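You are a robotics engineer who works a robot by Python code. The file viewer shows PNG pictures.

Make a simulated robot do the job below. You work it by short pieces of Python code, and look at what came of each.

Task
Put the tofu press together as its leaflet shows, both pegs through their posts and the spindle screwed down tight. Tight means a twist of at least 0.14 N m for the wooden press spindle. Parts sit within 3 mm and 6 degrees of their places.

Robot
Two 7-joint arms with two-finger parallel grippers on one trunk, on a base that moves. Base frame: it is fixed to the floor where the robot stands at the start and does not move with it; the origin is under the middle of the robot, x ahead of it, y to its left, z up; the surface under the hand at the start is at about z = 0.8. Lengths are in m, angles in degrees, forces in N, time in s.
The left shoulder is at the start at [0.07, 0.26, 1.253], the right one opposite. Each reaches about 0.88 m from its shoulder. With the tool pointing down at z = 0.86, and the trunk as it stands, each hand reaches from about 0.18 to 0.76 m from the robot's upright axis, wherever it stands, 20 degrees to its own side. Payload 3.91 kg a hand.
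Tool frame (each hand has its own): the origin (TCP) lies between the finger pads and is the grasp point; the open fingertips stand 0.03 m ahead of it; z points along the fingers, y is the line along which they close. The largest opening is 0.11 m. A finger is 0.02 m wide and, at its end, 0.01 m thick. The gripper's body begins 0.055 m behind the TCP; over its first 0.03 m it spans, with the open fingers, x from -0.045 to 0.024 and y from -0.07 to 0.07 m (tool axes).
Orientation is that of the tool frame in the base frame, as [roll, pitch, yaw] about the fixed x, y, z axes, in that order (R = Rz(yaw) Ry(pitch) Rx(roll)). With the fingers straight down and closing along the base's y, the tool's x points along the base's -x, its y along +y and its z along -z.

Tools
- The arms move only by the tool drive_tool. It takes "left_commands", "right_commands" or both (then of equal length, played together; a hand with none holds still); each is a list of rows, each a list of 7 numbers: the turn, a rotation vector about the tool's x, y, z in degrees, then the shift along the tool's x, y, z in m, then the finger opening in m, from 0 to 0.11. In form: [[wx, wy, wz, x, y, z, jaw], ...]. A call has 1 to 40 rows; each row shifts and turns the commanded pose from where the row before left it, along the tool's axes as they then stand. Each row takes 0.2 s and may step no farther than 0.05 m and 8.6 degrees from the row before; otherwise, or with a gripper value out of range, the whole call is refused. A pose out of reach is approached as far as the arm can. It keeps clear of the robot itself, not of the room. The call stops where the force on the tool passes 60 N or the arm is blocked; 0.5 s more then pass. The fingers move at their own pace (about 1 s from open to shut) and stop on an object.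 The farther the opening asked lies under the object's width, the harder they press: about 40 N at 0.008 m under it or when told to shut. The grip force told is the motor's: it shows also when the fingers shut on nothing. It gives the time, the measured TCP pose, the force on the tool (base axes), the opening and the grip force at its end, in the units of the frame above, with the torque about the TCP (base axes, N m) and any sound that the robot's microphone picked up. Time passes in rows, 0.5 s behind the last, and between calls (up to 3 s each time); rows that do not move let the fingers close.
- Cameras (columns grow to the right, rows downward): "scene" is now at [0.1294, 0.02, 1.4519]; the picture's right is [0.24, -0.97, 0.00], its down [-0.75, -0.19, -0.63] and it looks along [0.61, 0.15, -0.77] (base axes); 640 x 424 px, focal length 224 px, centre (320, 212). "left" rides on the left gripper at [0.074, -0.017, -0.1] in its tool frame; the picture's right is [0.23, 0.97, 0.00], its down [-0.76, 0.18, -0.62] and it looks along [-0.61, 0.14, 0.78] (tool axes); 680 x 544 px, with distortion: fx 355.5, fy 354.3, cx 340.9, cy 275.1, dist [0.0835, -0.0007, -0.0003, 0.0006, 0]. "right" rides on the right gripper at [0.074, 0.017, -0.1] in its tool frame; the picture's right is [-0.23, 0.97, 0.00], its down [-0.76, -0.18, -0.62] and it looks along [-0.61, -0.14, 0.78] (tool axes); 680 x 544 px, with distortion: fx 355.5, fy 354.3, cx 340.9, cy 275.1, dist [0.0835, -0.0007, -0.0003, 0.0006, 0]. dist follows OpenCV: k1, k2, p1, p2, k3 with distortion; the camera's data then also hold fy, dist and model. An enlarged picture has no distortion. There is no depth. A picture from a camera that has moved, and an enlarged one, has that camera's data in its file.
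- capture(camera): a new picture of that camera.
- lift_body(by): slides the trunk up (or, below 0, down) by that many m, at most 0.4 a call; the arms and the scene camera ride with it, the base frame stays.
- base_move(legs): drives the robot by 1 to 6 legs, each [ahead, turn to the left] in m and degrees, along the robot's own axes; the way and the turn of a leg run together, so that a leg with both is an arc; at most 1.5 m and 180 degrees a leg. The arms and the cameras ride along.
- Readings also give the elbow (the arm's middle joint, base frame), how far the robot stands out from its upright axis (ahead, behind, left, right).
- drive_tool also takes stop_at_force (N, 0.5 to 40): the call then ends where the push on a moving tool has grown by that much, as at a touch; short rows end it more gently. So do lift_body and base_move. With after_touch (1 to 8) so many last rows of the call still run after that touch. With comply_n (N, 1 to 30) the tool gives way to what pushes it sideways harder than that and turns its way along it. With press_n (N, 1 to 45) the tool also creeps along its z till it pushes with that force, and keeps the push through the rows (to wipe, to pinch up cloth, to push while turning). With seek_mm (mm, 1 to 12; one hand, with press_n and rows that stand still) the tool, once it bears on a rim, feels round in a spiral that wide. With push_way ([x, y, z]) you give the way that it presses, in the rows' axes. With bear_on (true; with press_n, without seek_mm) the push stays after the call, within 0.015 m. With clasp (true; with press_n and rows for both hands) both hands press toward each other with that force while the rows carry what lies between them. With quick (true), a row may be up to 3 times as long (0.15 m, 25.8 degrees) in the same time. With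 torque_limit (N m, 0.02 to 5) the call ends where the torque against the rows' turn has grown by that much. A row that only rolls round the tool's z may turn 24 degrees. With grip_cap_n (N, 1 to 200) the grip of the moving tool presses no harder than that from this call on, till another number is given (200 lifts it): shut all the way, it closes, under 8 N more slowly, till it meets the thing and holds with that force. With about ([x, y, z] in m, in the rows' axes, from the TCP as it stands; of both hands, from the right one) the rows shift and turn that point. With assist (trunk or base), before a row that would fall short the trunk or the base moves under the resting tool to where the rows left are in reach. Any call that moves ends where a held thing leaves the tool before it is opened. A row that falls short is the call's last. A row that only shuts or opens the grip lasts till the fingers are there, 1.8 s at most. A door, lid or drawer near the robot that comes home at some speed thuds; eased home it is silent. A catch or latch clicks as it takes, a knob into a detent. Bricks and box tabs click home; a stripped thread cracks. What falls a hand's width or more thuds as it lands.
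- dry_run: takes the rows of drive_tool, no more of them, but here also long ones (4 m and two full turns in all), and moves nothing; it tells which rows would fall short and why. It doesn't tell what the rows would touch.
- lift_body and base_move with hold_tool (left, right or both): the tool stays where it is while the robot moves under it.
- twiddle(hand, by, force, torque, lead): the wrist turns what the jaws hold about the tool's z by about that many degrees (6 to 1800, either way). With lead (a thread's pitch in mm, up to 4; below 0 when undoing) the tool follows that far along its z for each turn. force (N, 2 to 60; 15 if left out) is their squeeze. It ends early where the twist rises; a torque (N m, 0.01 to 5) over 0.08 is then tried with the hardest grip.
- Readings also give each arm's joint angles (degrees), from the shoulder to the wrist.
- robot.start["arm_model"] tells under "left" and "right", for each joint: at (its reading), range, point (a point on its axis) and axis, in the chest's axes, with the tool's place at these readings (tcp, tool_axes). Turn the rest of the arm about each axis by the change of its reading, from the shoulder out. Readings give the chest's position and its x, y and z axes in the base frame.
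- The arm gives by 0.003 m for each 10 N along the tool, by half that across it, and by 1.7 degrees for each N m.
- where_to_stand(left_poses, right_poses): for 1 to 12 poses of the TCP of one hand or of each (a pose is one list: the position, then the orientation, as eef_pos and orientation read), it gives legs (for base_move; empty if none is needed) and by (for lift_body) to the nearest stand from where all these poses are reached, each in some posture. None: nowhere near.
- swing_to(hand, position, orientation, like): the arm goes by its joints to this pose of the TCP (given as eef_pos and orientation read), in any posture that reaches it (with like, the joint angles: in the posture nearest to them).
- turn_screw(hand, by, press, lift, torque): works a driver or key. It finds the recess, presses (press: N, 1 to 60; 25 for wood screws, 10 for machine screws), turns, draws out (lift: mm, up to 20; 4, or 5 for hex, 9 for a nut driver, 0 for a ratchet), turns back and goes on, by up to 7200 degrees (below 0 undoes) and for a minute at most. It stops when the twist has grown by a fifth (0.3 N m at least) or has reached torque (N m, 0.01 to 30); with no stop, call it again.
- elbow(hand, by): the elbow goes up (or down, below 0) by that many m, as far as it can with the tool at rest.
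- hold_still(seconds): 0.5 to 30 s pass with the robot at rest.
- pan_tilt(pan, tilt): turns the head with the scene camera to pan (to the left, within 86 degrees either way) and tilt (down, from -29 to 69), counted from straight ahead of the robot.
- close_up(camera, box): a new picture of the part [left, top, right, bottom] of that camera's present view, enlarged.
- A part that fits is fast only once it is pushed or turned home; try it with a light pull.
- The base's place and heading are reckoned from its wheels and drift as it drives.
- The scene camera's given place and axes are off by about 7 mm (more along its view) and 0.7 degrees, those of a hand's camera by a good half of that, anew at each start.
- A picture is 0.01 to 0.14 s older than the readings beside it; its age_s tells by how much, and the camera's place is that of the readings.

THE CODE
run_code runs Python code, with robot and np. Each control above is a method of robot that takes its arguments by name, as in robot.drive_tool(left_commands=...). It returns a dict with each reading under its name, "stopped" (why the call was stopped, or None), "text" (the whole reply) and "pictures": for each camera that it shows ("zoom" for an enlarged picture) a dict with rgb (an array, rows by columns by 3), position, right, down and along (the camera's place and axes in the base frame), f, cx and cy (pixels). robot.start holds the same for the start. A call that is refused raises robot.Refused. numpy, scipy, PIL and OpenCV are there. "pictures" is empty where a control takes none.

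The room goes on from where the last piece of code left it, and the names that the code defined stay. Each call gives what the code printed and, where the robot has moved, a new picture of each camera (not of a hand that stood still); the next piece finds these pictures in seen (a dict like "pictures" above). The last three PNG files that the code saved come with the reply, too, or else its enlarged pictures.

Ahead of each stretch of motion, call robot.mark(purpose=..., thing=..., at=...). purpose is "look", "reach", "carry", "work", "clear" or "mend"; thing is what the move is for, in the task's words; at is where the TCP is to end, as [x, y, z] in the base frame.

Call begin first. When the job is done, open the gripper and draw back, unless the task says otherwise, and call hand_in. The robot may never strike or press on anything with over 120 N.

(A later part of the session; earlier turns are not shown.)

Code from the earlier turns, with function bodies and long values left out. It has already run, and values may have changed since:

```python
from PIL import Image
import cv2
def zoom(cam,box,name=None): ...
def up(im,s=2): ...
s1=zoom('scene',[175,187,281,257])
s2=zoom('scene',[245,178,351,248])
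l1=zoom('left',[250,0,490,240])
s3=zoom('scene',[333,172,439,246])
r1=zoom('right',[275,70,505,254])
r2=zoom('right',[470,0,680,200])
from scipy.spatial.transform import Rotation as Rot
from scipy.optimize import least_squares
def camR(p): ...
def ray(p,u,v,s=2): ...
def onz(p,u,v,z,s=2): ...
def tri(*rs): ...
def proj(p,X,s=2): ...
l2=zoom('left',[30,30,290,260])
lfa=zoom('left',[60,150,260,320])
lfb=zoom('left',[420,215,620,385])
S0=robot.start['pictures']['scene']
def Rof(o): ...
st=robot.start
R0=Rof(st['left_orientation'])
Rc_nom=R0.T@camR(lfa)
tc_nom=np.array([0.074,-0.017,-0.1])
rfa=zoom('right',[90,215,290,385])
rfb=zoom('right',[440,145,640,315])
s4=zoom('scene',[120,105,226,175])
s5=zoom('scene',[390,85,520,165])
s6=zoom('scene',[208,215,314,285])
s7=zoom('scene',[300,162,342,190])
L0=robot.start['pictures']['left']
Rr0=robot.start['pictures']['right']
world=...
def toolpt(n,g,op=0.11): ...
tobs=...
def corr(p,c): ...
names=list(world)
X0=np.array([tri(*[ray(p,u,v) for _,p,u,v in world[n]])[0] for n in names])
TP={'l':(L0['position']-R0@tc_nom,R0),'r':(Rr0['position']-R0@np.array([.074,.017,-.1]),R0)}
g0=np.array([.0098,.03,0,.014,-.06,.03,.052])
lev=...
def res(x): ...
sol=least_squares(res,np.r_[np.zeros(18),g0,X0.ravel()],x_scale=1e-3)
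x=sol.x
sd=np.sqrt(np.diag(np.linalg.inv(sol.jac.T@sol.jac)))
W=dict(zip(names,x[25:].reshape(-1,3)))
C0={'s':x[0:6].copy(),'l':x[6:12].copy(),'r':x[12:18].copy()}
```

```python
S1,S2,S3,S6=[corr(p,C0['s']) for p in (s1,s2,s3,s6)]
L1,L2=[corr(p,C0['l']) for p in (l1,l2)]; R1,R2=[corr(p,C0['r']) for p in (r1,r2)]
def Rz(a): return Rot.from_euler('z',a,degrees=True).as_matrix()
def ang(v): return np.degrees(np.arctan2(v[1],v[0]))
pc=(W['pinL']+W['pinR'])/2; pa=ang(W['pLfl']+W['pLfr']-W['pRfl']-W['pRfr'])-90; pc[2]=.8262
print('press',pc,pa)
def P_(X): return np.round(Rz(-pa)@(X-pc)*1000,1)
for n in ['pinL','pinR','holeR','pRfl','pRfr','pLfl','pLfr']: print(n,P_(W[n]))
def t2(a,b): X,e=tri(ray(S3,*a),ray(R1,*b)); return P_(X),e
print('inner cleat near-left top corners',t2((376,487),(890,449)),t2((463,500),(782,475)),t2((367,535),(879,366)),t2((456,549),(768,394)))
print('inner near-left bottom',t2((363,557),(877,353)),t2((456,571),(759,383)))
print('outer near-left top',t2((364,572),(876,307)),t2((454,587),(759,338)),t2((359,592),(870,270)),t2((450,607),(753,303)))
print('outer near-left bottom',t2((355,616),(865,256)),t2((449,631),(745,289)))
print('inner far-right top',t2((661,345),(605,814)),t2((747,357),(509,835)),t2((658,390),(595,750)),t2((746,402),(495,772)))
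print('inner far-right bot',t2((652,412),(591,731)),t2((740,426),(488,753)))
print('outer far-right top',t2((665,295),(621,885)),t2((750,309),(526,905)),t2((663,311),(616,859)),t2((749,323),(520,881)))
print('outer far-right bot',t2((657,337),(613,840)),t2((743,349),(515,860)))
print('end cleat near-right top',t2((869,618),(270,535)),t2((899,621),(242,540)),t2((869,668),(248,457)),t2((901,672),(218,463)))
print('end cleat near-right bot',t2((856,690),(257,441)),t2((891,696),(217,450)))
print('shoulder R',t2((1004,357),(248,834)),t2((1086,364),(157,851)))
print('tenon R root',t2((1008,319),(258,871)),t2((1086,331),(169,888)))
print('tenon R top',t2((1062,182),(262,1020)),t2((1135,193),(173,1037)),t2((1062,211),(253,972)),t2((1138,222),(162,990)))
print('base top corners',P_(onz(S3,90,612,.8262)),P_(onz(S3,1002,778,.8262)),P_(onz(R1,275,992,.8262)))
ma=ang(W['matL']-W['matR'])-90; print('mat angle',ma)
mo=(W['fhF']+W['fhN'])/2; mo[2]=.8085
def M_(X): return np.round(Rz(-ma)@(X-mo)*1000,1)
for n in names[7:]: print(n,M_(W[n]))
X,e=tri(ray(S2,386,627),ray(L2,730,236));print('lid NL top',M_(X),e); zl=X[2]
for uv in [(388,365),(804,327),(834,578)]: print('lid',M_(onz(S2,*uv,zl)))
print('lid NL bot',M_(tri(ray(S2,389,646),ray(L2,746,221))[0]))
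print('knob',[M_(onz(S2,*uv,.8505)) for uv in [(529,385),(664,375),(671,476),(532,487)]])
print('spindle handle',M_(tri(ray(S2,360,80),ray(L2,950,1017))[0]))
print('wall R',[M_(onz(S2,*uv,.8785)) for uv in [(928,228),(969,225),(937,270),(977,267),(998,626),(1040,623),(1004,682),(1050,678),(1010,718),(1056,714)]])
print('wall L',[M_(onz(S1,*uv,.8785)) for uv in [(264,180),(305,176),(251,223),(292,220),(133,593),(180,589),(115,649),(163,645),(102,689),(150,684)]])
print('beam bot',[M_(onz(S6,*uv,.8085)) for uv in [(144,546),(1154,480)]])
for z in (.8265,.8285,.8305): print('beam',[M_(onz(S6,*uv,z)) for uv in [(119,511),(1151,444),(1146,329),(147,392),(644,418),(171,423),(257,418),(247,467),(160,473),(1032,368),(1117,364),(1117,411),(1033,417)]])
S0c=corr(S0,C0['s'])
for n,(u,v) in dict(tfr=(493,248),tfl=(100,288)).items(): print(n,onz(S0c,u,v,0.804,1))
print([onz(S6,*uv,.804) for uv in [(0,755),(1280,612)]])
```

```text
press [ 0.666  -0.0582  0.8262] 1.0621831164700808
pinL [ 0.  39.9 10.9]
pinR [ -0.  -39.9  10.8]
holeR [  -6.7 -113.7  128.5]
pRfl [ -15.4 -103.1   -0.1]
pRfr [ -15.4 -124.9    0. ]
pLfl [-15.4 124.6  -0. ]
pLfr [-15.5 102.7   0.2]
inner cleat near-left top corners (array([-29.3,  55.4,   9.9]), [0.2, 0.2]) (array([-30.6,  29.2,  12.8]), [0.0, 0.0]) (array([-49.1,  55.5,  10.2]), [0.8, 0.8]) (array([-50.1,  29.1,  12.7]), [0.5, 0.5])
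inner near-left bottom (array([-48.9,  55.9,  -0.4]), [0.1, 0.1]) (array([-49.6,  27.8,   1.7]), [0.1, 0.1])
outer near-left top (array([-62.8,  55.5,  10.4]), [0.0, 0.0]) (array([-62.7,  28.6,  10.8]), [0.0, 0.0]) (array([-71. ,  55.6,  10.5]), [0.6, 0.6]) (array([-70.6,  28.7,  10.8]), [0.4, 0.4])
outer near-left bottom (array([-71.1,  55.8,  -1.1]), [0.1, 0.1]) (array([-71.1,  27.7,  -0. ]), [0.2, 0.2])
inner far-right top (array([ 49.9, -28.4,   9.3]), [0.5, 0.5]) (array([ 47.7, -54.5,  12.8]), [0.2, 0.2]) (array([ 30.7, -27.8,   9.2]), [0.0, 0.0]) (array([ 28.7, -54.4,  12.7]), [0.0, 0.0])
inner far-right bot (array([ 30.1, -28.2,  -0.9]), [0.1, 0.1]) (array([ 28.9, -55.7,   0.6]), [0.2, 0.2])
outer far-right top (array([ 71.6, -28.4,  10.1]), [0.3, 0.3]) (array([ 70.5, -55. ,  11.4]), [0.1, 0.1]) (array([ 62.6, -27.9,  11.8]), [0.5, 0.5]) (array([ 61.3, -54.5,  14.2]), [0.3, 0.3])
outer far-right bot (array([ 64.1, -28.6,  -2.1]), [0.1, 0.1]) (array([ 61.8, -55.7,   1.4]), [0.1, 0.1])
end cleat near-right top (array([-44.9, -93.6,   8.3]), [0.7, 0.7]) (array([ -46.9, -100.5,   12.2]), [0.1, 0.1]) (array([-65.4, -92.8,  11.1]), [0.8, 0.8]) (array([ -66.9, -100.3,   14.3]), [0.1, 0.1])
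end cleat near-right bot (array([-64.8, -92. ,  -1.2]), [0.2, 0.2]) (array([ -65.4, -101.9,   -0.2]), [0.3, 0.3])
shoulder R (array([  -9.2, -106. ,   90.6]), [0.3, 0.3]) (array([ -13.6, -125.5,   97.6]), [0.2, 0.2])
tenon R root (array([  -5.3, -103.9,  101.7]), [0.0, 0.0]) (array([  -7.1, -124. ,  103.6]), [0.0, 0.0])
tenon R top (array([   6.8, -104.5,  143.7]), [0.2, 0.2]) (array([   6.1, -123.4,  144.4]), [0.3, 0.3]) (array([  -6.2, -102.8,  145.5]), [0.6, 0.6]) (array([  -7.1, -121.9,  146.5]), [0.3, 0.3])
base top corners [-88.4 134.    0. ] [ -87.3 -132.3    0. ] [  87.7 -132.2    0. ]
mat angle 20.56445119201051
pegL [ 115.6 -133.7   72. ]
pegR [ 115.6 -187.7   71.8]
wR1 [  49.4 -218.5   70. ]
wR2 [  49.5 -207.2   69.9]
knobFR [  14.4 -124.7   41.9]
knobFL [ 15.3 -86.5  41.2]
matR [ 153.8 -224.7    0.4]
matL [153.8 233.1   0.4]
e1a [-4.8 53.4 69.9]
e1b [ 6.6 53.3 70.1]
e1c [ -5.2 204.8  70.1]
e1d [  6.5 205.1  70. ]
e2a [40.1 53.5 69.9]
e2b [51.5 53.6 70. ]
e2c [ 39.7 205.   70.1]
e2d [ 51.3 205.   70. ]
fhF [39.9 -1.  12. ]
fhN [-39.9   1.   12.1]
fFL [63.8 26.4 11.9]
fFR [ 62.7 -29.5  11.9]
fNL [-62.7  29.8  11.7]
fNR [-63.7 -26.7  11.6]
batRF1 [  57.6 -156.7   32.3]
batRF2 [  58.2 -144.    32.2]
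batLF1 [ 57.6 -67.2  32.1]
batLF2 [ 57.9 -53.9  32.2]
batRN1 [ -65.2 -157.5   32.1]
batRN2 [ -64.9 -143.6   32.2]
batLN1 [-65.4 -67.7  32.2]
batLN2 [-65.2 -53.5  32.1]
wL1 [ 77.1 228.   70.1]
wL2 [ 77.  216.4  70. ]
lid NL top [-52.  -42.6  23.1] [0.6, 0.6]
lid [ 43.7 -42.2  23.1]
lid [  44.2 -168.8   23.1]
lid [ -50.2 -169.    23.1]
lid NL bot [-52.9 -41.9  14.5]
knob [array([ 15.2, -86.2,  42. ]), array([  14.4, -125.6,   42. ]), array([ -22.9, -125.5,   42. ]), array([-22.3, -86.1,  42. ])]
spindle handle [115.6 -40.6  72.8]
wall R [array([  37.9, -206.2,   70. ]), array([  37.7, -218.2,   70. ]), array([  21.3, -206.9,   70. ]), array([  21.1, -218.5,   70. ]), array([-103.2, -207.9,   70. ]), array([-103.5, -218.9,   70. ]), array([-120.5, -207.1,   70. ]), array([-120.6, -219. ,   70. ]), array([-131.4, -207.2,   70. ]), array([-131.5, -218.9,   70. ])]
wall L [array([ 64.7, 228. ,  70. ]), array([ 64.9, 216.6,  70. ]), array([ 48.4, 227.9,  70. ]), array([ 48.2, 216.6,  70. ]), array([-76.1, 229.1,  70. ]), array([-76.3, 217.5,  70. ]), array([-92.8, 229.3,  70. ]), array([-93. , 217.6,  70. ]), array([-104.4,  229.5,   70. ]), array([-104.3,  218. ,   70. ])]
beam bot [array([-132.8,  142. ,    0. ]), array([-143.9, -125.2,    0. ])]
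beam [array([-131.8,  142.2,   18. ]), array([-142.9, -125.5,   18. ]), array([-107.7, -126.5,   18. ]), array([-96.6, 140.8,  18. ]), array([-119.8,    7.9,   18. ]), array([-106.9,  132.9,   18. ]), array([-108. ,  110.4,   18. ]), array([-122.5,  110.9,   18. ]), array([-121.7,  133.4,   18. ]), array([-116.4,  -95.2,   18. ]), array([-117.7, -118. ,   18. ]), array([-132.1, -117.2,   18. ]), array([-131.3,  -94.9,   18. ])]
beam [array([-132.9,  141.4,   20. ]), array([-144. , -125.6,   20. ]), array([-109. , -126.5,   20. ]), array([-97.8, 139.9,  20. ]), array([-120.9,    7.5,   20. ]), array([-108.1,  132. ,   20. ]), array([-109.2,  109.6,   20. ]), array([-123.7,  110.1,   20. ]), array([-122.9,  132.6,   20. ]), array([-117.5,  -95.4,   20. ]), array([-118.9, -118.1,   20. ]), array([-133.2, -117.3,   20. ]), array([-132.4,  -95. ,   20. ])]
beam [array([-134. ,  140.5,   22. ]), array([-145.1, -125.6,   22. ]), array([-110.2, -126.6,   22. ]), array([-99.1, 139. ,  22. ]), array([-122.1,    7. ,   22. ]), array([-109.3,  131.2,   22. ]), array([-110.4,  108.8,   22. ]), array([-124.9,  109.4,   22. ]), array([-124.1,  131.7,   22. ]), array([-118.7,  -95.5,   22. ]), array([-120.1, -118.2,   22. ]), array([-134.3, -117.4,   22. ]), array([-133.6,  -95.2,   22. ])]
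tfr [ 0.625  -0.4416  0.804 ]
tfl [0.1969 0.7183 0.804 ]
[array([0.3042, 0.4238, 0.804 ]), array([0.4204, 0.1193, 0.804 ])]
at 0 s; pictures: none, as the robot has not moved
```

```python
AM=robot.start['arm_model']
def fk(hand,q,full=False):
    m=AM[hand];R=np.eye(3);t=np.zeros(3);pts=[];axs=[]
    for i in range(7):
        a=np.array(m['axis'][i]);a=a/np.linalg.norm(a);p=np.array(m['point'][i])
        pts.append(R@p+t);axs.append(R@a)
        th=np.radians(q[i]-m['at'][i]);K=np.array([[0,-a[2],a[1]],[a[2],0,-a[0]],[-a[1],a[0],0]])
        Ri=np.eye(3)+np.sin(th)*K+(1-np.cos(th))*K@K
        t=R@(p-Ri@p)+t;R=R@Ri
    P=R@np.array(m['tcp'])+t;Rt=R@np.array(m['tool_axes']).T
    return (P,Rt,np.array(pts),np.array(axs)) if full else (P,Rt)
def ik(hand,P,R,q0,it=60,center=0.3):
    rg=np.array(AM[hand]['range']);q=np.array(q0,float);mid=rg.mean(1);hw=(rg[:,1]-rg[:,0])/2
    for k in range(it):
        p,r,pts,axs=fk(hand,q,True)
        e=np.r_[P-p,0.3*cv2.Rodrigues(R@r.T)[0].ravel()]
        J=np.vstack([np.cross(axs,p-pts).T,0.3*axs.T])
        Ji=J.T@np.linalg.inv(J@J.T+1e-4*np.eye(6))
        u=(q-mid)/hw; gr=-u**7*(center if k<it-10 else 0)
        dq=Ji@e+(np.eye(7)-Ji@J)@gr
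        dq*=min(1,0.3/ (np.abs(dq).max()+1e-9))
        q=np.clip(q+np.degrees(dq),rg[:,0],rg[:,1])
    return q,np.linalg.norm(e),np.minimum(q-rg[:,0],rg[:,1]-q).min()
RD=np.diag([-1.,1,-1])
def Ry(a): return Rot.from_euler('y',a,degrees=True).as_matrix()
def TR(psi,tilt=0): return Rz(psi)@Ry(-tilt)@RD   # tilt>0: fingers point ahead (along psi)
def Mw(x,y,z): return mo+Rz(ma)@np.array([x,y,z])/1000
def Pw(x,y,z): return pc+Rz(pa)@np.array([x,y,z])/1000
print(TR(0,30)[:,2])
poses={'floor+':(Mw(0,0,33),TR(ma)),'floor-':(Mw(0,0,33),TR(ma-180)),'floorP-':(Pw(0,0,33),TR(pa-90)),'floorP+':(Pw(0,0,33),TR(pa+90)),
'wL+':(Mw(-14,223,75),TR(ma)),'wL-':(Mw(-14,223,75),TR(ma-180)),'wR+':(Mw(-41,-213,75),TR(ma)),'wR-':(Mw(-41,-213,75),TR(ma-180)),
'wFar':(Pw(56,0,75),TR(pa-90)),'wNear':(Pw(-56,0,75),TR(pa-90)),'e':(Mw(0,129,75),TR(ma-90,30)),'eL':(Pw(-30,70,75),TR(pa,30)),'eR':(Pw(-30,-70,75),TR(pa,30)),
'beam':(Mw(-121,7,33),TR(ma-90)),'beamP':(Pw(0,0,200),TR(pa-90)),'peg':(Mw(116,-188,88),TR(pa)),'pegL':(Pw(-50,114,128),TR(pa,90)),'pegR':(Pw(-50,-114,128),TR(pa,90)),'pegR0':(Pw(-110,-114,128),TR(pa,90)),'spin':(Mw(116,-41,88),TR(ma-90))}
def tochest(P,R,b,h=1.2528):
    Rb=Rz(b[2]); return Rb.T@(P-np.array([b[0],b[1],h])),Rb.T@R
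def ikpath(hand,P,R,b,q0,h=1.2528):
    Pc,Rc=tochest(P,R,b,h); best=None
    for q7 in (140,0,-140):
        q=np.array(q0,float);q[6]=q7
        r=ik(hand,Pc,Rc,q)
        if best is None or (round(r[1],3),-r[2])<(round(best[1],3),-best[2]): best=r
    return best
for b in [(0.10,-0.03,-20),(0.12,-0.1,0)]:
    print(b)
    for n,(P,R) in poses.items():
        q,e,m=ikpath('left',P,R,b,AM['left']['at']); print(' ',n,np.round(q),round(e,4),round(m))
```

```text
[ 0.5    0.    -0.866]
(0.1, -0.03, -20)
  floor+ [-61. 113.   7. 123. -34. -17. 169.] 0.0 3
  floor- [-61. 117.   2. 123. -29. -17. -10.] 0.0 5
  floorP- [-66. 147.  44.  99. -44.   3. 102.] 0.2245 0
  floorP+ [-66. 147.  44.  99. -44.   3. -78.] 0.2245 0
  wL+ [ 25. 112. -87. 113. -28.  -1. 132.] 0.0 31
  wL- [ 18. 112. -83. 113. -24.  -0. -47.] 0.0 31
  wR+ [ -66.  147.   27.  126.  -37.  -12. -150.] 0.0458 0
  wR- [-66. 147.  27. 126. -37. -12.  30.] 0.0459 0
  wFar [-66. 147.  46.  89. -48.  13.  94.] 0.2061 0
  wNear [-66. 147.  50. 110. -51.   0. 111.] 0.1837 0
  e [ 11. 109. -86. 109.   6.  22.  46.] 0.0 35
  eL [ -66.  147.   46.  128.  -69.  -41. -136.] 0.2014 0
  eR [-66. 147.  62. 118. -84. -27. 172.] 0.3267 0
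  beam [-66. 118.  -1. 141. -20. -41.  83.] 0.0596 0
  beamP [-66. 147.  63. 100. -67.  15.  99.] 0.1128 0
  peg [-66. 140.  25. 100. -38.   9. 165.] 0.0242 0
  pegL [ -66.  147.   26.  138.   -2. -115.  162.] 0.2244 0
  pegR [ -66.  147.   45.  126.   10. -115.  140.] 0.395 0
  pegR0 [ -66.  147.   46.  133.    9. -115.  143.] 0.3941 0
  spin [-55. 125.   7. 106. -34.   6.  80.] 0.0 11
(0.12, -0.1, 0)
  floor+ [-66. 138.  14. 111. -26.  -4. 166.] 0.0502 0
  floor- [-66. 140.  11. 111. -23.  -4. -13.] 0.044 0
  floorP- [-66. 147.  52.  99. -48.   1.  94.] 0.3343 0
  floorP+ [-66. 147.  52.  99. -48.   1. -86.] 0.3343 0
  wL+ [-37. 101.   0.  98. -52.   4. 124.] 0.0 29
  wL- [-37. 103.  -3.  99. -48.   5. -55.] 0.0 29
  wR+ [ -66.  147.   42.  116.  -45.   -5. -164.] 0.1277 0
  wR- [-66. 147.  42. 116. -45.  -5.  16.] 0.128 0
  wFar [-66. 147.  54.  89. -51.  10.  87.] 0.3335 0
  wNear [-66. 147.  57. 109. -53.  -1. 102.] 0.2859 0
  e [-45. 103.  -2.  96. -23.  29.  40.] 0.0 21
  eL [-66. 147.  58. 124. -74. -36. 172.] 0.2663 0
  eR [-66. 147.  64. 124. -84. -29. 172.] 0.3886 0
  beam [-66. 137.   7. 131. -21. -26.  80.] 0.0549 0
  beamP [-66. 147.  67.  98. -66.  15.  92.] 0.2426 0
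  peg [-66. 147.  37.  86. -43.  16. 154.] 0.1372 0
  pegL [ -66.  147.   33.  135.  -18. -115.  169.] 0.2844 0
  pegR [ -66.  147.   49.  132.   -1. -115.  149.] 0.4657 0
  pegR0 [ -66.  147.   50.  140.   -2. -115.  151.] 0.4469 0
  spin [-66. 146.  20.  90. -32.  17.  74.] 0.0368 0
at 0 s; pictures: none, as the robot has not moved
```

```python
def ikall(hand,P,R,b,h=1.2528,seeds=None):
    Pc,Rc=tochest(P,R,b,h); best=None
    for s in (seeds or [[90,20,-70,90,-30,0],[50,20,-40,100,0,40],[120,20,-100,90,-60,20]]):
      for q7 in (120,0,-120):
        r=ik(hand,Pc,Rc,s+[q7],it=50)
        if best is None or (round(r[1],3),-r[2])<(round(best[1],3),-best[2]): best=r
    return best
for hand,b in [('left',(0.10,-0.03,-25)),('right',(0.10,0.04,35)),('right',(0.10,-0.02,-15))]:
    print(hand,b)
    for n,(P,R) in poses.items():
        q,e,m=ikall(hand,P,R,b); print(' ',n,np.round(q),round(e,4),round(m),fk(hand,q,True)[2][3].round(2))
```

```text
left (0.1, -0.03, -25)
  floor+ [ 56.  90. -94. 124. -57. -20. 163.] 0.0 9 [ 0.09  0.64 -0.02]
  floor- [  62.   90. -100.  124.  -57.  -20.  -17.] 0.0 20 [ 0.09  0.64 -0.02]
  floorP- [  87.   26. -112.   92.  -67.   -4.   92.] 0.0 17 [ 0.42  0.4  -0.03]
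  floorP+ [  87.   26. -112.   92.  -66.   -4.  -88.] 0.0 18 [ 0.42  0.4  -0.03]
  wL+ [ -4. 115. -87. 113.   1.   2. 137.] 0.0 31 [0.08 0.62 0.13]
  wL- [-22. 115. -80. 113.  13.   1. -40.] 0.0 31 [0.12 0.61 0.12]
  wR+ [  89.   53. -115.  129.  -70.  -17. -151.] 0.0 14 [ 0.32  0.54 -0.02]
  wR- [  88.   53. -115.  129.  -70.  -17.   29.] 0.0 14 [ 0.32  0.55 -0.02]
  wFar [  92.   25. -114.   83.  -68.    5.   84.] 0.0 16 [0.42 0.4  0.  ]
  wNear [  93.   26. -114.  108.  -67.   -4.  107.] 0.0 17 [0.42 0.4  0.01]
  e [-19. 110. -84. 107.  37.  21.  53.] 0.0 37 [0.11 0.63 0.09]
  eL [  97.   21. -131.  126.  -75.  -40. -136.] 0.0 9 [0.43 0.38 0.02]
  eR [  97.    3. -127.  106.  -72.  -26. -140.] 0.0 12 [0.45 0.26 0.03]
  beam [-64. 100.  -2. 142. -33. -42.  80.] 0.0 2 [0.14 0.63 0.  ]
  beamP [ 111.   27. -117.  104.  -68.   14.  101.] 0.0 16 [0.4  0.4  0.11]
  peg [  88.   62. -106.  100.  -72.   -4.  154.] 0.0 12 [ 0.27  0.58 -0.02]
  pegL [-16.   5. -28. 129.  56. -10. -20.] 0.0 15 [-0.01  0.28 -0.37]
  pegR [  5. -17. -44.  96.  70.   1. -23.] 0.0 6 [ 0.12  0.13 -0.35]
  pegR0 [ -2. -20. -48. 100.  71.   7. -26.] 0.0 3 [ 0.08  0.11 -0.35]
  spin [-46. 116.  -1. 109. -38.   3.  77.] 0.0 20 [0.21 0.6  0.09]
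right (0.1, 0.04, 35)
  floor+ [  93.   -8. -132.   77.  -48.   12. -167.] 0.0 5 [ 0.44 -0.19 -0.  ]
  floor- [  84.   -3. -112.   72.  -67.    0.    1.] 0.0 17 [ 0.44 -0.21 -0.05]
  floorP- [  83.   61. -109.  114.  -68.  -13.  -95.] 0.0 16 [ 0.28 -0.58 -0.04]
  floorP+ [  82.   61. -108.  114.  -68.  -13.   85.] 0.0 16 [ 0.28 -0.58 -0.04]
  wL+ [ 60. -23. -20.  21. -21. -87.  77.] 0.1938 0 [ 0.38 -0.1  -0.15]
  wL- [  60.  -23.  -20.   21.  -22.  -87. -103.] 0.1935 0 [ 0.38 -0.1  -0.15]
  wR+ [  94.   28. -120.  117.  -63.  -10. -170.] 0.0 2 [ 0.42 -0.42  0.01]
  wR- [  91.   30. -115.  117.  -67.  -10.    9.] 0.0 17 [ 0.41 -0.42 -0.01]
  wFar [  92.   60. -112.  105.  -70.   -4. -102.] 0.0 14 [ 0.28 -0.57 -0.  ]
  wNear [  92.   61. -114.  130.  -71.  -14.  -80.] 0.0 13 [ 0.28 -0.58 -0.01]
  e [  62.  -23.  -34.   13.   -1. -106.  149.] 0.1991 0 [ 0.38 -0.1  -0.14]
  eL [  97.   28. -137.  135.  -78.  -45. -125.] 0.0 6 [ 0.41 -0.42  0.02]
  eR [ -15.   18.   13.  140.   25. -103.    8.] 0.0 4 [ 0.01 -0.38 -0.35]
  beam [  84.   -6. -114.   94.  -67.   -8.  -65.] 0.0 17 [ 0.44 -0.19 -0.05]
  beamP [ 120.   61. -123.  125.  -77.    8.  -85.] 0.0 7 [ 0.26 -0.58  0.09]
  peg [ 100.   18. -134.   81.  -51.   15. -171.] 0.0 1 [ 0.44 -0.35  0.04]
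  pegL [-14.  -3. -29. 126.  60.  -4. -26.] 0.0 18 [ 0.01 -0.22 -0.37]
  pegR [-41.   9.   8. 135.  34. -10.   7.] 0.0 9 [-0.15 -0.32 -0.3 ]
  pegR0 [-50.  10.  -3. 139.  44.  -1.   4.] 0.0 5 [-0.2  -0.33 -0.26]
  spin [  90.   -1. -117.   52.  -68.   16. -109.] 0.0 16 [ 0.45 -0.22 -0.02]
right (0.1, -0.02, -15)
  floor+ [ 35. -23. -47.  32. -25. -97.  58.] 0.4891 0 [ 0.28 -0.09 -0.27]
  floor- [  35.  -23.  -48.   33.  -22.  -97. -124.] 0.4882 0 [ 0.28 -0.09 -0.27]
  floorP- [  42.  -23.  -22.   52.  -18. -101.  126.] 0.0488 0 [ 0.32 -0.1  -0.24]
  floorP+ [ 56. -23. -19.  29. -64. -87. -10.] 0.0359 0 [ 0.37 -0.1  -0.17]
  wL+ [  93.  -23. -127.   47.  -58.   26. -166.] 0.7309 0 [ 0.41 -0.09 -0.  ]
  wL- [  19.  -23.  -69.   33.   -4. -112. -125.] 0.7363 0 [ 0.19 -0.09 -0.31]
  wR+ [  33.  -23.  -48.   59.   12. -108.   11.] 0.1939 0 [ 0.27 -0.09 -0.27]
  wR- [  83.  -23. -112.   42.  -74.    9.  -39.] 0.2228 0 [ 0.4  -0.09 -0.05]
  wFar [ 60. -23. -15.  26. -23. -91. 130.] 0.0904 0 [ 0.38 -0.1  -0.14]
  wNear [  91.  -18. -113.   64.  -69.   11. -112.] 0.0 5 [ 0.42 -0.11 -0.01]
  e [  56.  -23.  -23.    2.  -73. -114.  172.] 0.6997 0 [ 0.37 -0.1  -0.17]
  eL [ 36. -18. -50.  79. -32. -92.  70.] 0.0 5 [ 0.29 -0.12 -0.27]
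  eR [ 31.  -5. -54.  95.  39. -95.   1.] 0.0 18 [ 0.28 -0.2  -0.31]
  beam [  16.  -23.  -71.   54.    6. -105.  126.] 0.3434 0 [ 0.17 -0.09 -0.32]
  beamP [ 107.  -23. -124.   51.  -66.   37. -116.] 0.0235 0 [ 0.4  -0.09  0.08]
  peg [  79.  -23. -147.    3.  -18.   62.  172.] 0.3113 0 [ 0.4  -0.1  -0.09]
  pegL [ 17. -21. -78.  75.  64. -15.  -2.] 0.0 2 [ 0.18 -0.1  -0.33]
  pegR [ 19.  11. -67. 106.  52. -25.   4.] 0.0 32 [ 0.2  -0.3  -0.35]
  pegR0 [  9.  12. -65. 115.  52. -22.  -6.] 0.0 29 [ 0.14 -0.31 -0.37]
  spin [  80.  -23. -147.    6.   -6.   63.  -67.] 0.4785 0 [ 0.4  -0.1  -0.08]
at 0 s; pictures: none, as the robot has not moved
```

```python
def relrow(P0,R0_,P1,R1_,jaw):
    return list(np.degrees(Rot.from_matrix(R0_.T@R1_).as_rotvec()))+list(R0_.T@(P1-P0))+[jaw]
def dry_equiv(seq,b,dh=0):
    P,R=np.array(st['left_eef_pos']),R0; rows=[]
    for Pn,Rn in seq:
        Pc,Rc=tochest(Pn,Rn,b,dh); rows.append([float(v) for v in relrow(P,R,Pc,Rc,0.06)]);P,R=Pc,Rc
    return robot.dry_run(left_commands=rows)['text']
def upz(p,z): return (np.r_[p[0][:2],z],p[1])
pp=poses
seq=[pp['floor+'],upz(pp['floor+'],1.05),upz(pp['floorP-'],1.05),pp['floorP-'],upz(pp['floorP-'],1.05),upz(pp['wL+'],1.0),pp['wL+'],upz(pp['wL+'],1.08),upz(pp['wFar'],1.08),pp['wFar']]
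for b in [(0.10,-0.03,-20),(0.10,-0.03,-30),(0.10,-0.03,-40)]:
    print(b,dry_equiv(seq,b))
```

```text
(0.1, -0.03, -20) left hand would fall short: row 2, 3, 4, 5, 6, 9, 10 (row 2: joint 1, 7 at its end (1 is at the shoulder); short by 0.126 m and 0.0 degrees; another posture of the arm reaches the last pose; with assist the robot looks for a place from which the rows are in reach)
(0.1, -0.03, -30) left hand would fall short: row 4, 5, 6, 9, 10 (row 4: joint 1, 2 at its end (1 is at the shoulder); short by 0.164 m and 0.0 degrees; another posture of the arm reaches the last pose; with assist the robot looks for a place from which the rows are in reach)
(0.1, -0.03, -40) left hand would fall short: row 3, 4, 6, 7, 8, 9 (row 3: joint 2, 4 at its end (1 is at the shoulder); short by 0.348 m and 92.0 degrees; another posture of the arm reaches the last pose; with assist the robot looks for a place from which the rows are in reach)
at 0 s; pictures: scene
```

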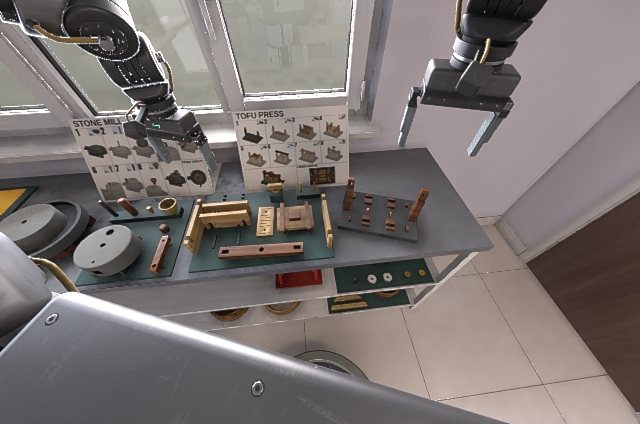

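```python
import time
def fkv(hand,Q):
    m=AM[hand];N=len(Q);R=np.tile(np.eye(3),(N,1,1));t=np.zeros((N,3));pts=[];axs=[]
    for i in range(7):
        a=np.array(m['axis'][i]);a=a/np.linalg.norm(a);p=np.array(m['point'][i])
        pts.append(R@p+t);axs.append(R@a)
        th=np.radians(Q[:,i]-m['at'][i])[:,None,None];K=np.array([[0,-a[2],a[1]],[a[2],0,-a[0]],[-a[1],a[0],0]])
        Ri=np.eye(3)+np.sin(th)*K+(1-np.cos(th))*(K@K)
        t=np.einsum('nij,nj->ni',R,p-Ri@p)+t;R=R@Ri
    return R@np.array(m['tcp'])+t,R@np.array(m['tool_axes']).T,np.stack(pts,1),np.stack(axs,1)
RG=np.array(AM['left']['range']).copy();RG[1,1]=85
def ikv(P,R,Q,it=45):
    mid=RG.mean(1);hw=(RG[:,1]-RG[:,0])/2;Q=Q.astype(float).copy()
    for k in range(it):
        p,r,pts,axs=fkv('left',Q)
        e=np.c_[P-p,0.3*Rot.from_matrix(R@r.transpose(0,2,1)).as_rotvec()]
        J=np.concatenate([np.cross(axs,p[:,None]-pts),0.3*axs],2).transpose(0,2,1)
        Ji=J.transpose(0,2,1)@np.linalg.inv(J@J.transpose(0,2,1)+1e-4*np.eye(6))
        gr=(np.exp(-(Q-RG[:,0])/12)-np.exp(-(RG[:,1]-Q)/12))*(0.5 if k<it-8 else 0)
        dq=np.einsum('nij,nj->ni',Ji,e)+np.einsum('nij,nj->ni',np.eye(7)-Ji@J,gr)
        dq*=np.minimum(1,0.3/(np.abs(dq).max(1)+1e-9))[:,None]
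        Q=np.clip(Q+np.degrees(dq),RG[:,0],RG[:,1])
    return Q,np.linalg.norm(e,axis=1),np.minimum(Q-RG[:,0],RG[:,1]-Q).min(1)
seeds=np.array([s+[q7] for s in ([60,40,-70,90,-50,-30],[20,40,0,90,0,-80],[20,10,-50,100,40,0]) for q7 in (120,0,-120)])
def best(pl,b,dh=0):
    PR=[tochest(P,R,b,1.2528+dh) for P,R in pl];n=len(seeds)
    Q,e,m=ikv(np.repeat([p for p,_ in PR],n,0),np.repeat([r for _,r in PR],n,0),np.tile(seeds,(len(pl),1)))
    m=np.where(e<.002,m,-e*100).reshape(-1,n);i=m.argmax(1)
    return Q.reshape(-1,n,7)[np.arange(len(pl)),i],m.max(1)
poses['wLup+']=upz(poses['wL+'],1.0);poses['wLup-']=upz(poses['wL-'],1.0);poses['eup']=upz(poses['e'],1.0);poses['eLup']=upz(poses['eL'],1.05)
print(list(poses))
t=time.time()
for b in [(0,0,-25),(0,0,-32),(0.05,-0.02,-20),(0.05,-0.02,-28),(0.08,-0.08,-15),(0.08,-0.08,-22),(0.1,-0.15,-10),(0.1,-0.15,-17)]:
  for dh in (0,0.08):
    Q,m=best(list(poses.values()),b,dh); print(b,dh,np.round(m).astype(int))
print(time.time()-t)
```

```text
['floor+', 'floor-', 'floorP-', 'floorP+', 'wL+', 'wL-', 'wR+', 'wR-', 'wFar', 'wNear', 'e', 'eL', 'eR', 'beam', 'beamP', 'peg', 'pegL', 'pegR', 'pegR0', 'spin', 'wLup+', 'wLup-', 'eup', 'eLup']
(0, 0, -25) 0 [  7  22  22  23  -8  -8   7  22  20  23  11  13  15   4  19  23  28   8   5  18 -25  31  -1  11]
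(0, 0, -25) 0.08 [ 14  22  25  25   1   1   4  26  28  24  20  26  30  14  21  23  29  10   5  21 -13 -13   7  10]
(0, 0, -32) 0 [  6  22  23  23  -8  -8  13  20  20  22   6  11  14  -6  18  23  24  10   7   5 -24  29  -7  14]
(0, 0, -32) 0.08 [ 14   8  26  26   1   1  13  26  23  25  13  24  24  16  20  24  30  10   7  10 -13 -13   3  15]
(0.05, -0.02, -20) 0 [  7  21  23  23  -9  -9  12  22  21  23  10  14  16   7  21  19  25   5   3  19 -14  27  -1  18]
(0.05, -0.02, -20) 0.08 [ 18  21  25  25   0   0   6  25  23  24  20  23  24  14  22  23  29   5   3  22 -11 -14   6  18]
(0.05, -0.02, -28) 0 [ -2  21  24  24  -9  -9  14  20  22  23   5  15  17  -5  20  19  19   8   5   4 -26  29  -8  14]
(0.05, -0.02, -28) 0.08 [ 13   7  26  26   0   0   8  25  24  25  12  22  20  16  21  24  29   8   6   9 -14 -14   2  14]
(0.08, -0.08, -15) 0 [  6  22  24  24  -7  -7   7  21  22  24  10  13  19   5  22  20  20   9   7  19 -12 -22  -3  16]
(0.08, -0.08, -15) 0.08 [ 13  22  25  25   2  12   3  25  23  24  19  24  22  14  23  24  34  10   8  22 -10 -12   5  17]
(0.08, -0.08, -22) 0 [ -1  20  24  24  -7  -7   9  20  22  23   5  15  17   8  21  19  16  10   8   6 -22 -22 -10   8]
(0.08, -0.08, -22) 0.08 [ 12   7  26  26   3   2   9  26  24  24  13  23  19  18  22  24  31  12   9  10 -11 -11   1  12]
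(0.1, -0.15, -10) 0 [  5   5  24  24  -4  -4   5  21  22  23  10  12  18  -3  22  20  17  14  13  19  -9 -16  -6  11]
(0.1, -0.15, -10) 0.08 [13 14 25 25  7 12  5 25 24 24 11 26 22  9 23 24 33 16 15 23 -6 -8  4 10]
(0.1, -0.15, -17) 0 [  6  -5  24  24  -4  -4  13  20  22  22   4  11  16   6  20  19  14  15  14   7 -11 -16 -15   4]
(0.1, -0.15, -17) 0.08 [11 14 26 26  7 11 12 26 25 24 17 25 20 20 22 25 29 17 16 11 -7 -7  0  9]
1.2709333896636963
at 0 s; pictures: none, as the robot has not moved
```

```python
F=Rz(180)
poses={'floor+':(Mw(0,0,33),TR(ma)),'floor-':(Mw(0,0,33),TR(ma-180)),'floorP-':(Pw(0,0,33),TR(pa-90)),
'wL+':(Mw(-14,223,75),TR(ma)),'wL-':(Mw(-14,223,75),TR(ma-180)),'wLu+':(Mw(-14,223,170),TR(ma)),'wLu-':(Mw(-14,223,170),TR(ma-180)),'wR+':(Mw(-41,-213,75),TR(ma)),'wR-':(Mw(-41,-213,75),TR(ma-180)),
'wFar':(Pw(56,0,75),TR(pa-90)),'wFaru':(Pw(56,0,240),TR(pa-90)),'wNear':(Pw(-56,0,75),TR(pa-90)),
'e':(Mw(0,159,75),TR(ma-90,25)),'eu':(Mw(0,159,180),TR(ma-90,25)),'eL':(Pw(-30,70,75),TR(pa,25)),'eR':(Pw(-30,-70,75),TR(pa,25)),'eRu':(Pw(-30,-70,240),TR(pa,25)),
'eF':(Mw(0,154,75),TR(ma-90,20)@F),'euF':(Mw(0,154,180),TR(ma-90,20)@F),'eLF':(Pw(-25,70,75),TR(pa,20)@F),'eRF':(Pw(-25,-70,75),TR(pa,20)@F),
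'beam':(Mw(-121,7,33),TR(ma-90)),'beamu':(Mw(-121,7,160),TR(ma-90)),'beamP':(Pw(0,0,200),TR(pa-90)),'peg':(Mw(100,-188,88),TR(0,45)),'pegL':(Pw(-50,114,142),TR(pa,45)@F),'pegR':(Pw(-50,-114,142),TR(pa,45)@F),'pegR0':(Pw(-110,-114,142),TR(pa,45)@F),'spin':(Mw(116,-41,88),TR(ma-90))}
print(list(poses))
for b in [(0.04,-0.0,-10),(0.04,-0.0,-15),(0.08,-0.01,-8),(0.08,-0.01,-14),(0.1,-0.06,-5),(0.1,-0.06,-10)]:
  for dh in (0.08,0.14):
    Q,m=best(list(poses.values()),b,dh); print(b,dh,np.round(m).astype(int))
Q,m=best(list(poses.values()),(0.06,-0.01,-14),0.12)
for n,q,mm in zip(poses,Q,m): print(n,np.round(q),round(mm),(fk('left',q,True)[2][3]+[0,0,1.373]).round(2))
```

```text
['floor+', 'floor-', 'floorP-', 'wL+', 'wL-', 'wLu+', 'wLu-', 'wR+', 'wR-', 'wFar', 'wFaru', 'wNear', 'e', 'eu', 'eL', 'eR', 'eRu', 'eF', 'euF', 'eLF', 'eRF', 'beam', 'beamu', 'beamP', 'peg', 'pegL', 'pegR', 'pegR0', 'spin']
(0.04, -0.0, -10) 0.08 [16 29 13  7  9 -5 -6  5 25  9 11 19 15  8 24 16  7 12  6 24 14 26  8 17 49 24 17 17 25]
(0.04, -0.0, -10) 0.14 [25 34  9 12 15  1  0 12 27 -2 11 17 19 12 32 16 13 14  6 29 14 31 16 16 53 33 17 17 29]
(0.04, -0.0, -15) 0.08 [ 18  24  19   8  12  -8 -12   6  25  17  16  23  17   9  22  20  10  14 -19  24  18  22   4  21  44  22  22  13  25]
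(0.04, -0.0, -15) 0.14 [ 25  28  18  12  17   7  -1  11  27  13  16  24  21  16  34  22  10  14 -10  31  20  25  13  22  49  30  23  21  29]
(0.08, -0.01, -8) 0.08 [14 29 14  4 10  3 -4  8 25 11 13 20 16 10 21 15  8 13  7 23 13 22  2 19 43 20 17 12 25]
(0.08, -0.01, -8) 0.14 [24 33 13 12 16  0 -4 11 26  9 12 19 20 13 32 17  9 14  8 27 15 30 11 18 51 28 17 17 29]
(0.08, -0.01, -14) 0.08 [ 17  21  23  -1  13 -12 -13   9  25  20  20  24  20   7  19  21  15  17 -21  22  18  19  -1  23  38  18  16   9  26]
(0.08, -0.01, -14) 0.14 [ 25  25  20  10  19  -5  -5   9  27  18  21  24  22  15  31  23  14  15 -12  27  21  24   8  23  48  26  24  16  30]
(0.1, -0.06, -5) 0.08 [21 27 20  5  9  3 -2  4 25 14 19 23 13  7 21 19 11 10  5 23 16 22  4 23 41 23 17 10 25]
(0.1, -0.06, -5) 0.14 [28 31 17 12 16  1  6 10 27 14 19 23 18 10 33 21 11 10  8 27 18 25 12 22 50 31 22 17 29]
(0.1, -0.06, -10) 0.08 [ 18  21  24   3  13 -10 -11   5  25  22  21  24  16   7  19  20  16  12 -20  23  20  15   1  23  37  19  14   7  26]
(0.1, -0.06, -10) 0.14 [ 24  24  25  11  17  -3  -4   9  27  20  22  24  19  15  31  25  16  10 -11  26  22  20  10  23  47  27  22  15  30]
floor+ [ 42.  60. -77.  94. -61. -24. 149.] 23 [0.22 0.57 1.22]
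floor- [  61.   60. -106.   96.  -49.  -18.  -24.] 25 [0.25 0.57 1.26]
floorP- [  71.   -4. -117.   36.  -60.    8.   62.] 19 [0.42 0.21 1.24]
wL+ [   4.    9.   63.   98.    2. -108.  -31.] 7 [0.11 0.35 1.01]
wL- [-31.  69.   8.  93. -66. -19. -64.] 16 [0.03 0.62 1.25]
wLu+ [   6.   14.   63.  110.    2. -115.  -30.] -7 [0.12 0.38 1.02]
wLu- [   2.   16.   57.  110.   12. -115.  146.] -7 [0.1  0.39 1.02]
wR+ [  10.    0.   -3.   98.    3. -108.   35.] 7 [0.17 0.26 1.01]
wR- [  76.   31. -116.   94.  -58.  -15.    7.] 26 [0.4  0.43 1.28]
wFar [ 52.  -6. -12.  31. -40. -81. -24.] 17 [0.38 0.22 1.16]
wFaru [  97.   -1. -126.   51.  -64.   27.   72.] 20 [0.45 0.23 1.4 ]
wNear [  78.    4. -117.   68.  -60.   -1.   81.] 24 [0.44 0.26 1.28]
e [-29.  65.  10.  86. -60.   4.  17.] 20 [0.02 0.61 1.22]
eu [-46.  69.  37. 100. -71.   6.  28.] 13 [0.   0.62 1.27]
eL [ 20.   7. -41.  91.  45. -87.  10.] 28 [0.22 0.28 1.03]
eR [ 42.  -1. -50.  66. -51. -79. 113.] 22 [0.34 0.23 1.11]
eRu [ 104.   -8. -128.   86.  -59.   -7. -160.] 12 [0.43 0.18 1.44]
eF [ -28.   71.    1.   91.  -53.    1. -155.] 14 [0.04 0.62 1.25]
euF [  21.   10.   72.  109.   -0. -115.   55.] -14 [0.21 0.36 1.03]
eLF [  76.   16. -113.   85.  -59.  -31.   -7.] 25 [0.43 0.34 1.27]
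eRF [ 43.  -3. -44.  60. -56. -78. -69.] 20 [0.34 0.22 1.11]
beam [  48.   62. -101.  115.  -50.  -36.   76.] 23 [0.22 0.58 1.23]
beamu [  82.   66. -122.  136.  -63.  -29.   98.] 8 [0.24 0.6  1.33]
beamP [  95.    4. -122.   69.  -62.   15.   83.] 22 [0.45 0.26 1.39]
peg [  8.  27. -23.  96.   4. -59.  41.] 48 [0.15 0.42 1.04]
pegL [ 35.  34. -67. 114. -13. -89. -85.] 26 [0.27 0.45 1.11]
pegR [ 46.   1. -76.  81. -10. -91. -83.] 24 [0.35 0.23 1.12]
pegR0 [ 44.   0. -80.  88. -11. -99. -78.] 16 [0.34 0.23 1.11]
spin [  75.   51. -111.   76.  -56.   -2.   60.] 28 [0.32 0.54 1.3 ]
at 0 s; pictures: none, as the robot has not moved
```

```python
S4=corr(s4,C0['s']);S5=corr(s5,C0['s'])
import itertools
obs=np.array([(25,216),(180,180),(305,242),(335,387),(195,425),(57,374),(207,330)])
def boxc(x): return np.array([tc_nom+Rc_nom@np.array([sx*x[0]/2,sy*x[1]/2,x[3]-sz*x[2]]) for sx,sy,sz in itertools.product((-1,1),(-1,1),(0,1))])
def rb(x):
    uv=proj(S4,TP['l'][0]+boxc(x)@R0.T); d=obs[:,None]-uv[None]; i=np.linalg.norm(d,axis=2).argmin(1); return d[np.arange(7),i].ravel()
so=least_squares(rb,[.03,.03,.03,0],x_scale=1e-3);print(so.x,np.round(so.fun));print(boxc(so.x))
# finger profile on plane tool x=+0.0097 (right hand, -y finger)
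for uv in [(779,732),(835,733),(920,605),(957,600),(1025,497),(1115,362),(1143,357),(1182,290),(1092,300),(1175,170),(298,215),(1223,218)]:
    o,d=ray(S5,*uv);o=R0.T@(o-TP['r'][0]);d=R0.T@d
    print(uv,((o+d*(.0097-o[0])/d[0])*1000).round(1),((o+d*(.023-o[0])/d[0])*1000).round(1))
print([onz(S0c,u,v,0,1) for u,v in [(500,222),(525,262),(635,412)]])
print(M_(onz(S1,868,76,.804)),M_(onz(S2,1278,88,.804)))
```

```text
[ 0.023   0.0229  0.0189 -0.006 ] [ -5.   1. -16. -35.  -1. -26.  30. -41.   1.  42.  29.  -8.  13. -53.]
[[ 0.0838 -0.0311 -0.0976]
 [ 0.0953 -0.0338 -0.1125]
 [ 0.0663 -0.027  -0.1119]
 [ 0.0778 -0.0297 -0.1267]
 [ 0.089  -0.0087 -0.0976]
 [ 0.1005 -0.0113 -0.1124]
 [ 0.0715 -0.0046 -0.1119]
 [ 0.083  -0.0072 -0.1267]]
(779, 732) [  9.7 -56.   30.4] [ 23.  -49.8  21.7]
(835, 733) [  9.7 -64.6  29.1] [ 23.  -58.1  20.4]
(920, 605) [  9.7 -64.7   2.8] [ 23.  -58.2  -5. ]
(957, 600) [  9.7 -69.5   1. ] [ 23.  -62.9  -6.7]
(1025, 497) [  9.7 -69.4 -18. ] [ 23.  -62.7 -25.1]
(1115, 362) [  9.7 -69.3 -40.8] [ 23.  -62.7 -47.1]
(1143, 357) [  9.7 -72.5 -42. ] [ 23.  -65.7 -48.2]
(1182, 290) [  9.7 -71.7 -52.3] [ 23.  -65.  -58.2]
(1092, 300) [  9.7 -61.1 -49.5] [ 23.  -54.8 -55.5]
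(1175, 170) [  9.7 -61.  -68.6] [ 23.  -54.7 -73.9]
(298, 215) [  9.7  53.1 -49.3] [ 23.   55.4 -55.3]
(1223, 218) [  9.7 -70.7 -62.9] [ 23.  -64.  -68.3]
[array([ 1.5047, -1.1149,  0.    ]), array([ 1.1667, -1.2017,  0.    ]), array([ 0.4195, -1.4749, -0.    ])]
[160.1  84.4  -4.5] [ 156.4 -341.6   -4.5]
at 0 s; pictures: none, as the robot has not moved
```

```python
fa=ang(W['fhF']-W['fhN']);print(fa, ang(W['fFL']-W['fNL']),ang(W['fFR']-W['fNR']))
Rg=TR(fa-180,-7); Ph=mo+[0,0,0.0035]-0.03*Rg[:,2]+[0,0,0.14]
Pc,Rc=tochest(Ph,Rg,(0,0,0),1.3728)
sds=np.array([[60,40,-70,90,-50,-30,-30],[80,45,-110,100,-60,-10,-10],[100,45,-120,100,-60,0,-10]])
Q,e,m=ikv(np.tile(Pc,(3,1)),np.tile(Rc,(3,1,1)),sds);print(Q,e,m)
q0=np.array(AM['left']['at']);ts=np.linspace(0,1,11)[:,None]
p,r,pts,_=fkv('left',q0+(Q[1]-q0)*ts)
for i in range(11): print(M_(p[i]+[0,0,1.3728]),r[i][:,2].round(2),M_(p[i]+r[i]@[.11,-.02,-.11]+[0,0,1.3728]),(pts[i,3]+[0,0,1.3728]).round(2))
print('leaflet',M_(tri(ray(corr(s7,C0['s']),283,195),ray(corr(rfb,C0['r']),1107,465))[0]),M_(tri(ray(corr(s7,C0['s']),321,702),ray(corr(rfb,C0['r']),946,241))[0]))
```

```text
19.15477416593919 19.056782397447748 19.278476720761265
[[  90.0022   39.5823 -118.241    96.2797  -60.0869   -9.7113  -15.0845]
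 [  90.0272   39.5719 -118.2884   96.2842  -60.0555   -9.6977  -15.0712]
 [  90.0331   39.5695 -118.2994   96.2853  -60.0482   -9.6945  -15.0681]] [0. 0. 0.] [23.9131 23.9445 23.9518]
[-34.1 121.3 451. ] [-0. -0. -1.] [-144.1  141.2  561. ] [0.24 0.51 1.6 ]
[-30.3 214.9 446.5] [ 0.09 -0.02 -1.  ] [-147.9  243.4  546.3] [0.17 0.56 1.58]
[-44.3 281.5 411.1] [ 0.15 -0.07 -0.99] [-163.3  324.5  503.8] [0.12 0.6  1.54]
[-62.5 309.8 352.1] [ 0.18 -0.14 -0.97] [-176.1  374.5  438.7] [0.09 0.62 1.48]
[-75.9 297.7 284.1] [ 0.18 -0.23 -0.96] [-175.1  389.7  363.3] [0.09 0.64 1.41]
[-82.  251.9 221.9] [ 0.15 -0.32 -0.94] [-154.6  372.   292. ] [0.11 0.64 1.35]
[-82.1 186.3 175.7] [ 0.11 -0.37 -0.92] [-114.8  326.6  237.7] [0.15 0.62 1.31]
[-77.6 116.9 148.7] [ 0.05 -0.37 -0.93] [-61.  260.5 209.5] [0.21 0.6  1.28]
[-66.7  57.8 139.4] [ 0.01 -0.3  -0.95] [ -2.2 181.3 211.5] [0.27 0.57 1.28]
[-44.1  18.1 146.5] [ 0.03 -0.16 -0.99] [ 51.6  97.2 242.3] [0.33 0.53 1.31]
[ -3.7   0.1 173.3] [ 0.12  0.04 -0.99] [ 92.6  17.7 295.9] [0.38 0.48 1.36]
leaflet [ 199.6 -174.6   65. ] [ 165.3 -174.4    5.8]
at 0 s; pictures: none, as the robot has not moved
```

```python
LOG=[]
def rep(r):
    global cur
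    cur=r;LOG.append({k:v for k,v in r.items() if k!='pictures'})
    print('t',r['time'],'pos',r['left_eef_pos'],'ori',r['left_orientation'],'F',r['left_ft_force'],'T',r['left_wrist_torque'],'open',r['left_opening'],'grip',r['left_finger_force'],'q',r['left_joint angles'],'elb',r['left_elbow'],'stopped',r['stopped'])
    ex=[l for l in r['text'].split('\n') if not l.startswith(('left_','right_','time','trunk','robot x','stands','chest','head'))]
    if ex: print(ex)
    return r
def fl(a): return [float(v) for v in a]
def eul(R): return fl(Rot.from_matrix(R).as_euler('xyz',degrees=True))
robot.mark(purpose='reach',thing='floor board of the tofu press',at=fl(Ph-[0,0,.14]))
rep(robot.lift_body(by=0.12))
print(cur['chest position'])
try:
    rep(robot.swing_to(hand='left',position=fl(Ph),orientation=eul(Rg),like=[80,42,-110,96,-60,-12,-15]))
except robot.Refused as ex: print('refused',ex)
print(Ph,eul(Rg))
```

```text
t 2.1 pos [0.4648, 0.4313, 1.2586] ori [180.0, -0.1, -180.0] F [-0.8, -0.3, -0.7] T [0.01, 0.03, 0.0] open 0.1098 grip 0.0 q [-31.5, 136.3, 25.0, 110.3, -60.7, 30.1, 141.2] elb [0.2421, 0.5111, 1.5995] stopped None
[0.001, 0.0017, 1.3715]
t 6.9 pos [0.5328, 0.3289, 0.9817] ori [179.9, -7.1, 19.1] F [0.0, 0.5, -0.6] T [0.0, 0.02, -0.02] open 0.1098 grip 0.1 q [84.3, 41.6, -107.6, 95.5, -66.9, -13.0, -17.7] elb [0.3691, 0.4902, 1.3321] stopped None
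[0.5343 0.3279 0.9818] [180.0, -6.999999999999997, 19.154774165939184]
at 7 s; pictures: scene, right, left
```

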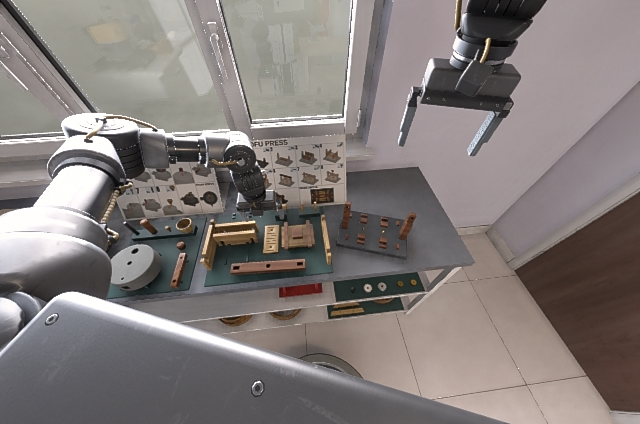

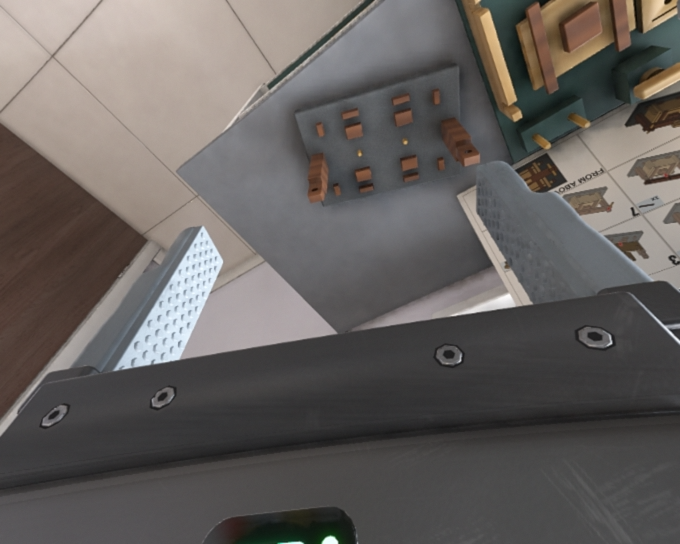

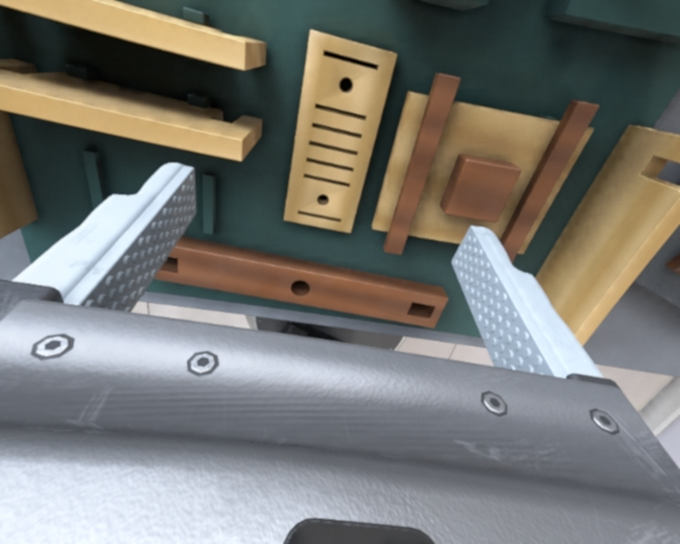

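```python
def show(p,name,pts=None,segs=None,s=2,col=(255,0,0)):
    im=up(p['rgb'],s).copy()
    if pts is not None:
        for u,v in proj(p,np.array(pts),s):
            if abs(u)<5000 and abs(v)<5000: cv2.circle(im,(int(round((u-.5)*16)),int(round((v-.5)*16))),5*16,col,1,cv2.LINE_AA,4)
    if segs is not None:
        for a,b in segs:
            if min((a-p['position'])@p['along'],(b-p['position'])@p['along'])<.02: continue
            uv=np.round((proj(p,np.array([a,b]),s)-.5)*16).astype(int)
            cv2.line(im,tuple(map(int,uv[0])),tuple(map(int,uv[1])),col,1,cv2.LINE_AA,4)
    Image.fromarray(im).save(name)
l3=zoom('left',[210,15,610,335]); show(corr(l3,C0['l']),'a.png',list(W.values()))
def toolfromcam(p):
    R=camR(p)@Rc_nom.T; return p['position']-R@tc_nom,R
P,R=toolfromcam(l3);print(P,eul(R)); print(toolfromcam(seen['left'])[0])
def fkpose(r):
    p,R=fk('left',r['left_joint angles']);A=np.array(r['chest axes']).T; return np.array(r['chest position'])+A@p,A@R
P,R=fkpose(cur);print(P,eul(R))
def dry_equiv(seq,b,start=None):
    P,R=start or (Ph,Rg); rows=[]
    for Pn,Rn in seq:
        Pc,Rc=tochest(Pn,Rn,b,0); rows.append(fl(relrow(P,R,Pc,Rc,0.06)));P,R=Pc,Rc
    return robot.dry_run(left_commands=rows)
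fP=(Pw(0,0,33),TR(pa-90,-7));pp=poses
seq=[upz(fP,1.05),fP,upz(fP,1.03),upz(pp['wL-'],.95),pp['wL-'],upz(pp['wL-'],.98),upz(pp['wFar'],1.07),pp['wFar'],upz(pp['wFar'],1.03),upz(pp['wR-'],1.0),pp['wR-'],upz(pp['wR-'],1.05),upz(pp['wNear'],1.05),pp['wNear']]
for b in [(0.089,-0.009,-12),(0.12,-0.1,-5),(0.1,-0.06,-8)]:
    r=dry_equiv(seq,b);print(b,r['text'])
print({k:v for k,v in r.items() if k!='pictures'})
```

```text
[0.5342 0.3284 0.9817] [179.94542944956765, -7.034168899239269, 19.311630933584414]
[0.5342 0.3284 0.9817]
[0.5344 0.3291 0.9814] [179.98066817272004, -7.092116546640635, 19.250199089939404]
(0.089, -0.009, -12) every row is in reach
(0.12, -0.1, -5) every row is in reach
(0.1, -0.06, -8) every row is in reach
{'stopped': None, 'text': 'every row is in reach', 'every row is in reach': ''}
at 7 s; pictures: scene, a.png
```

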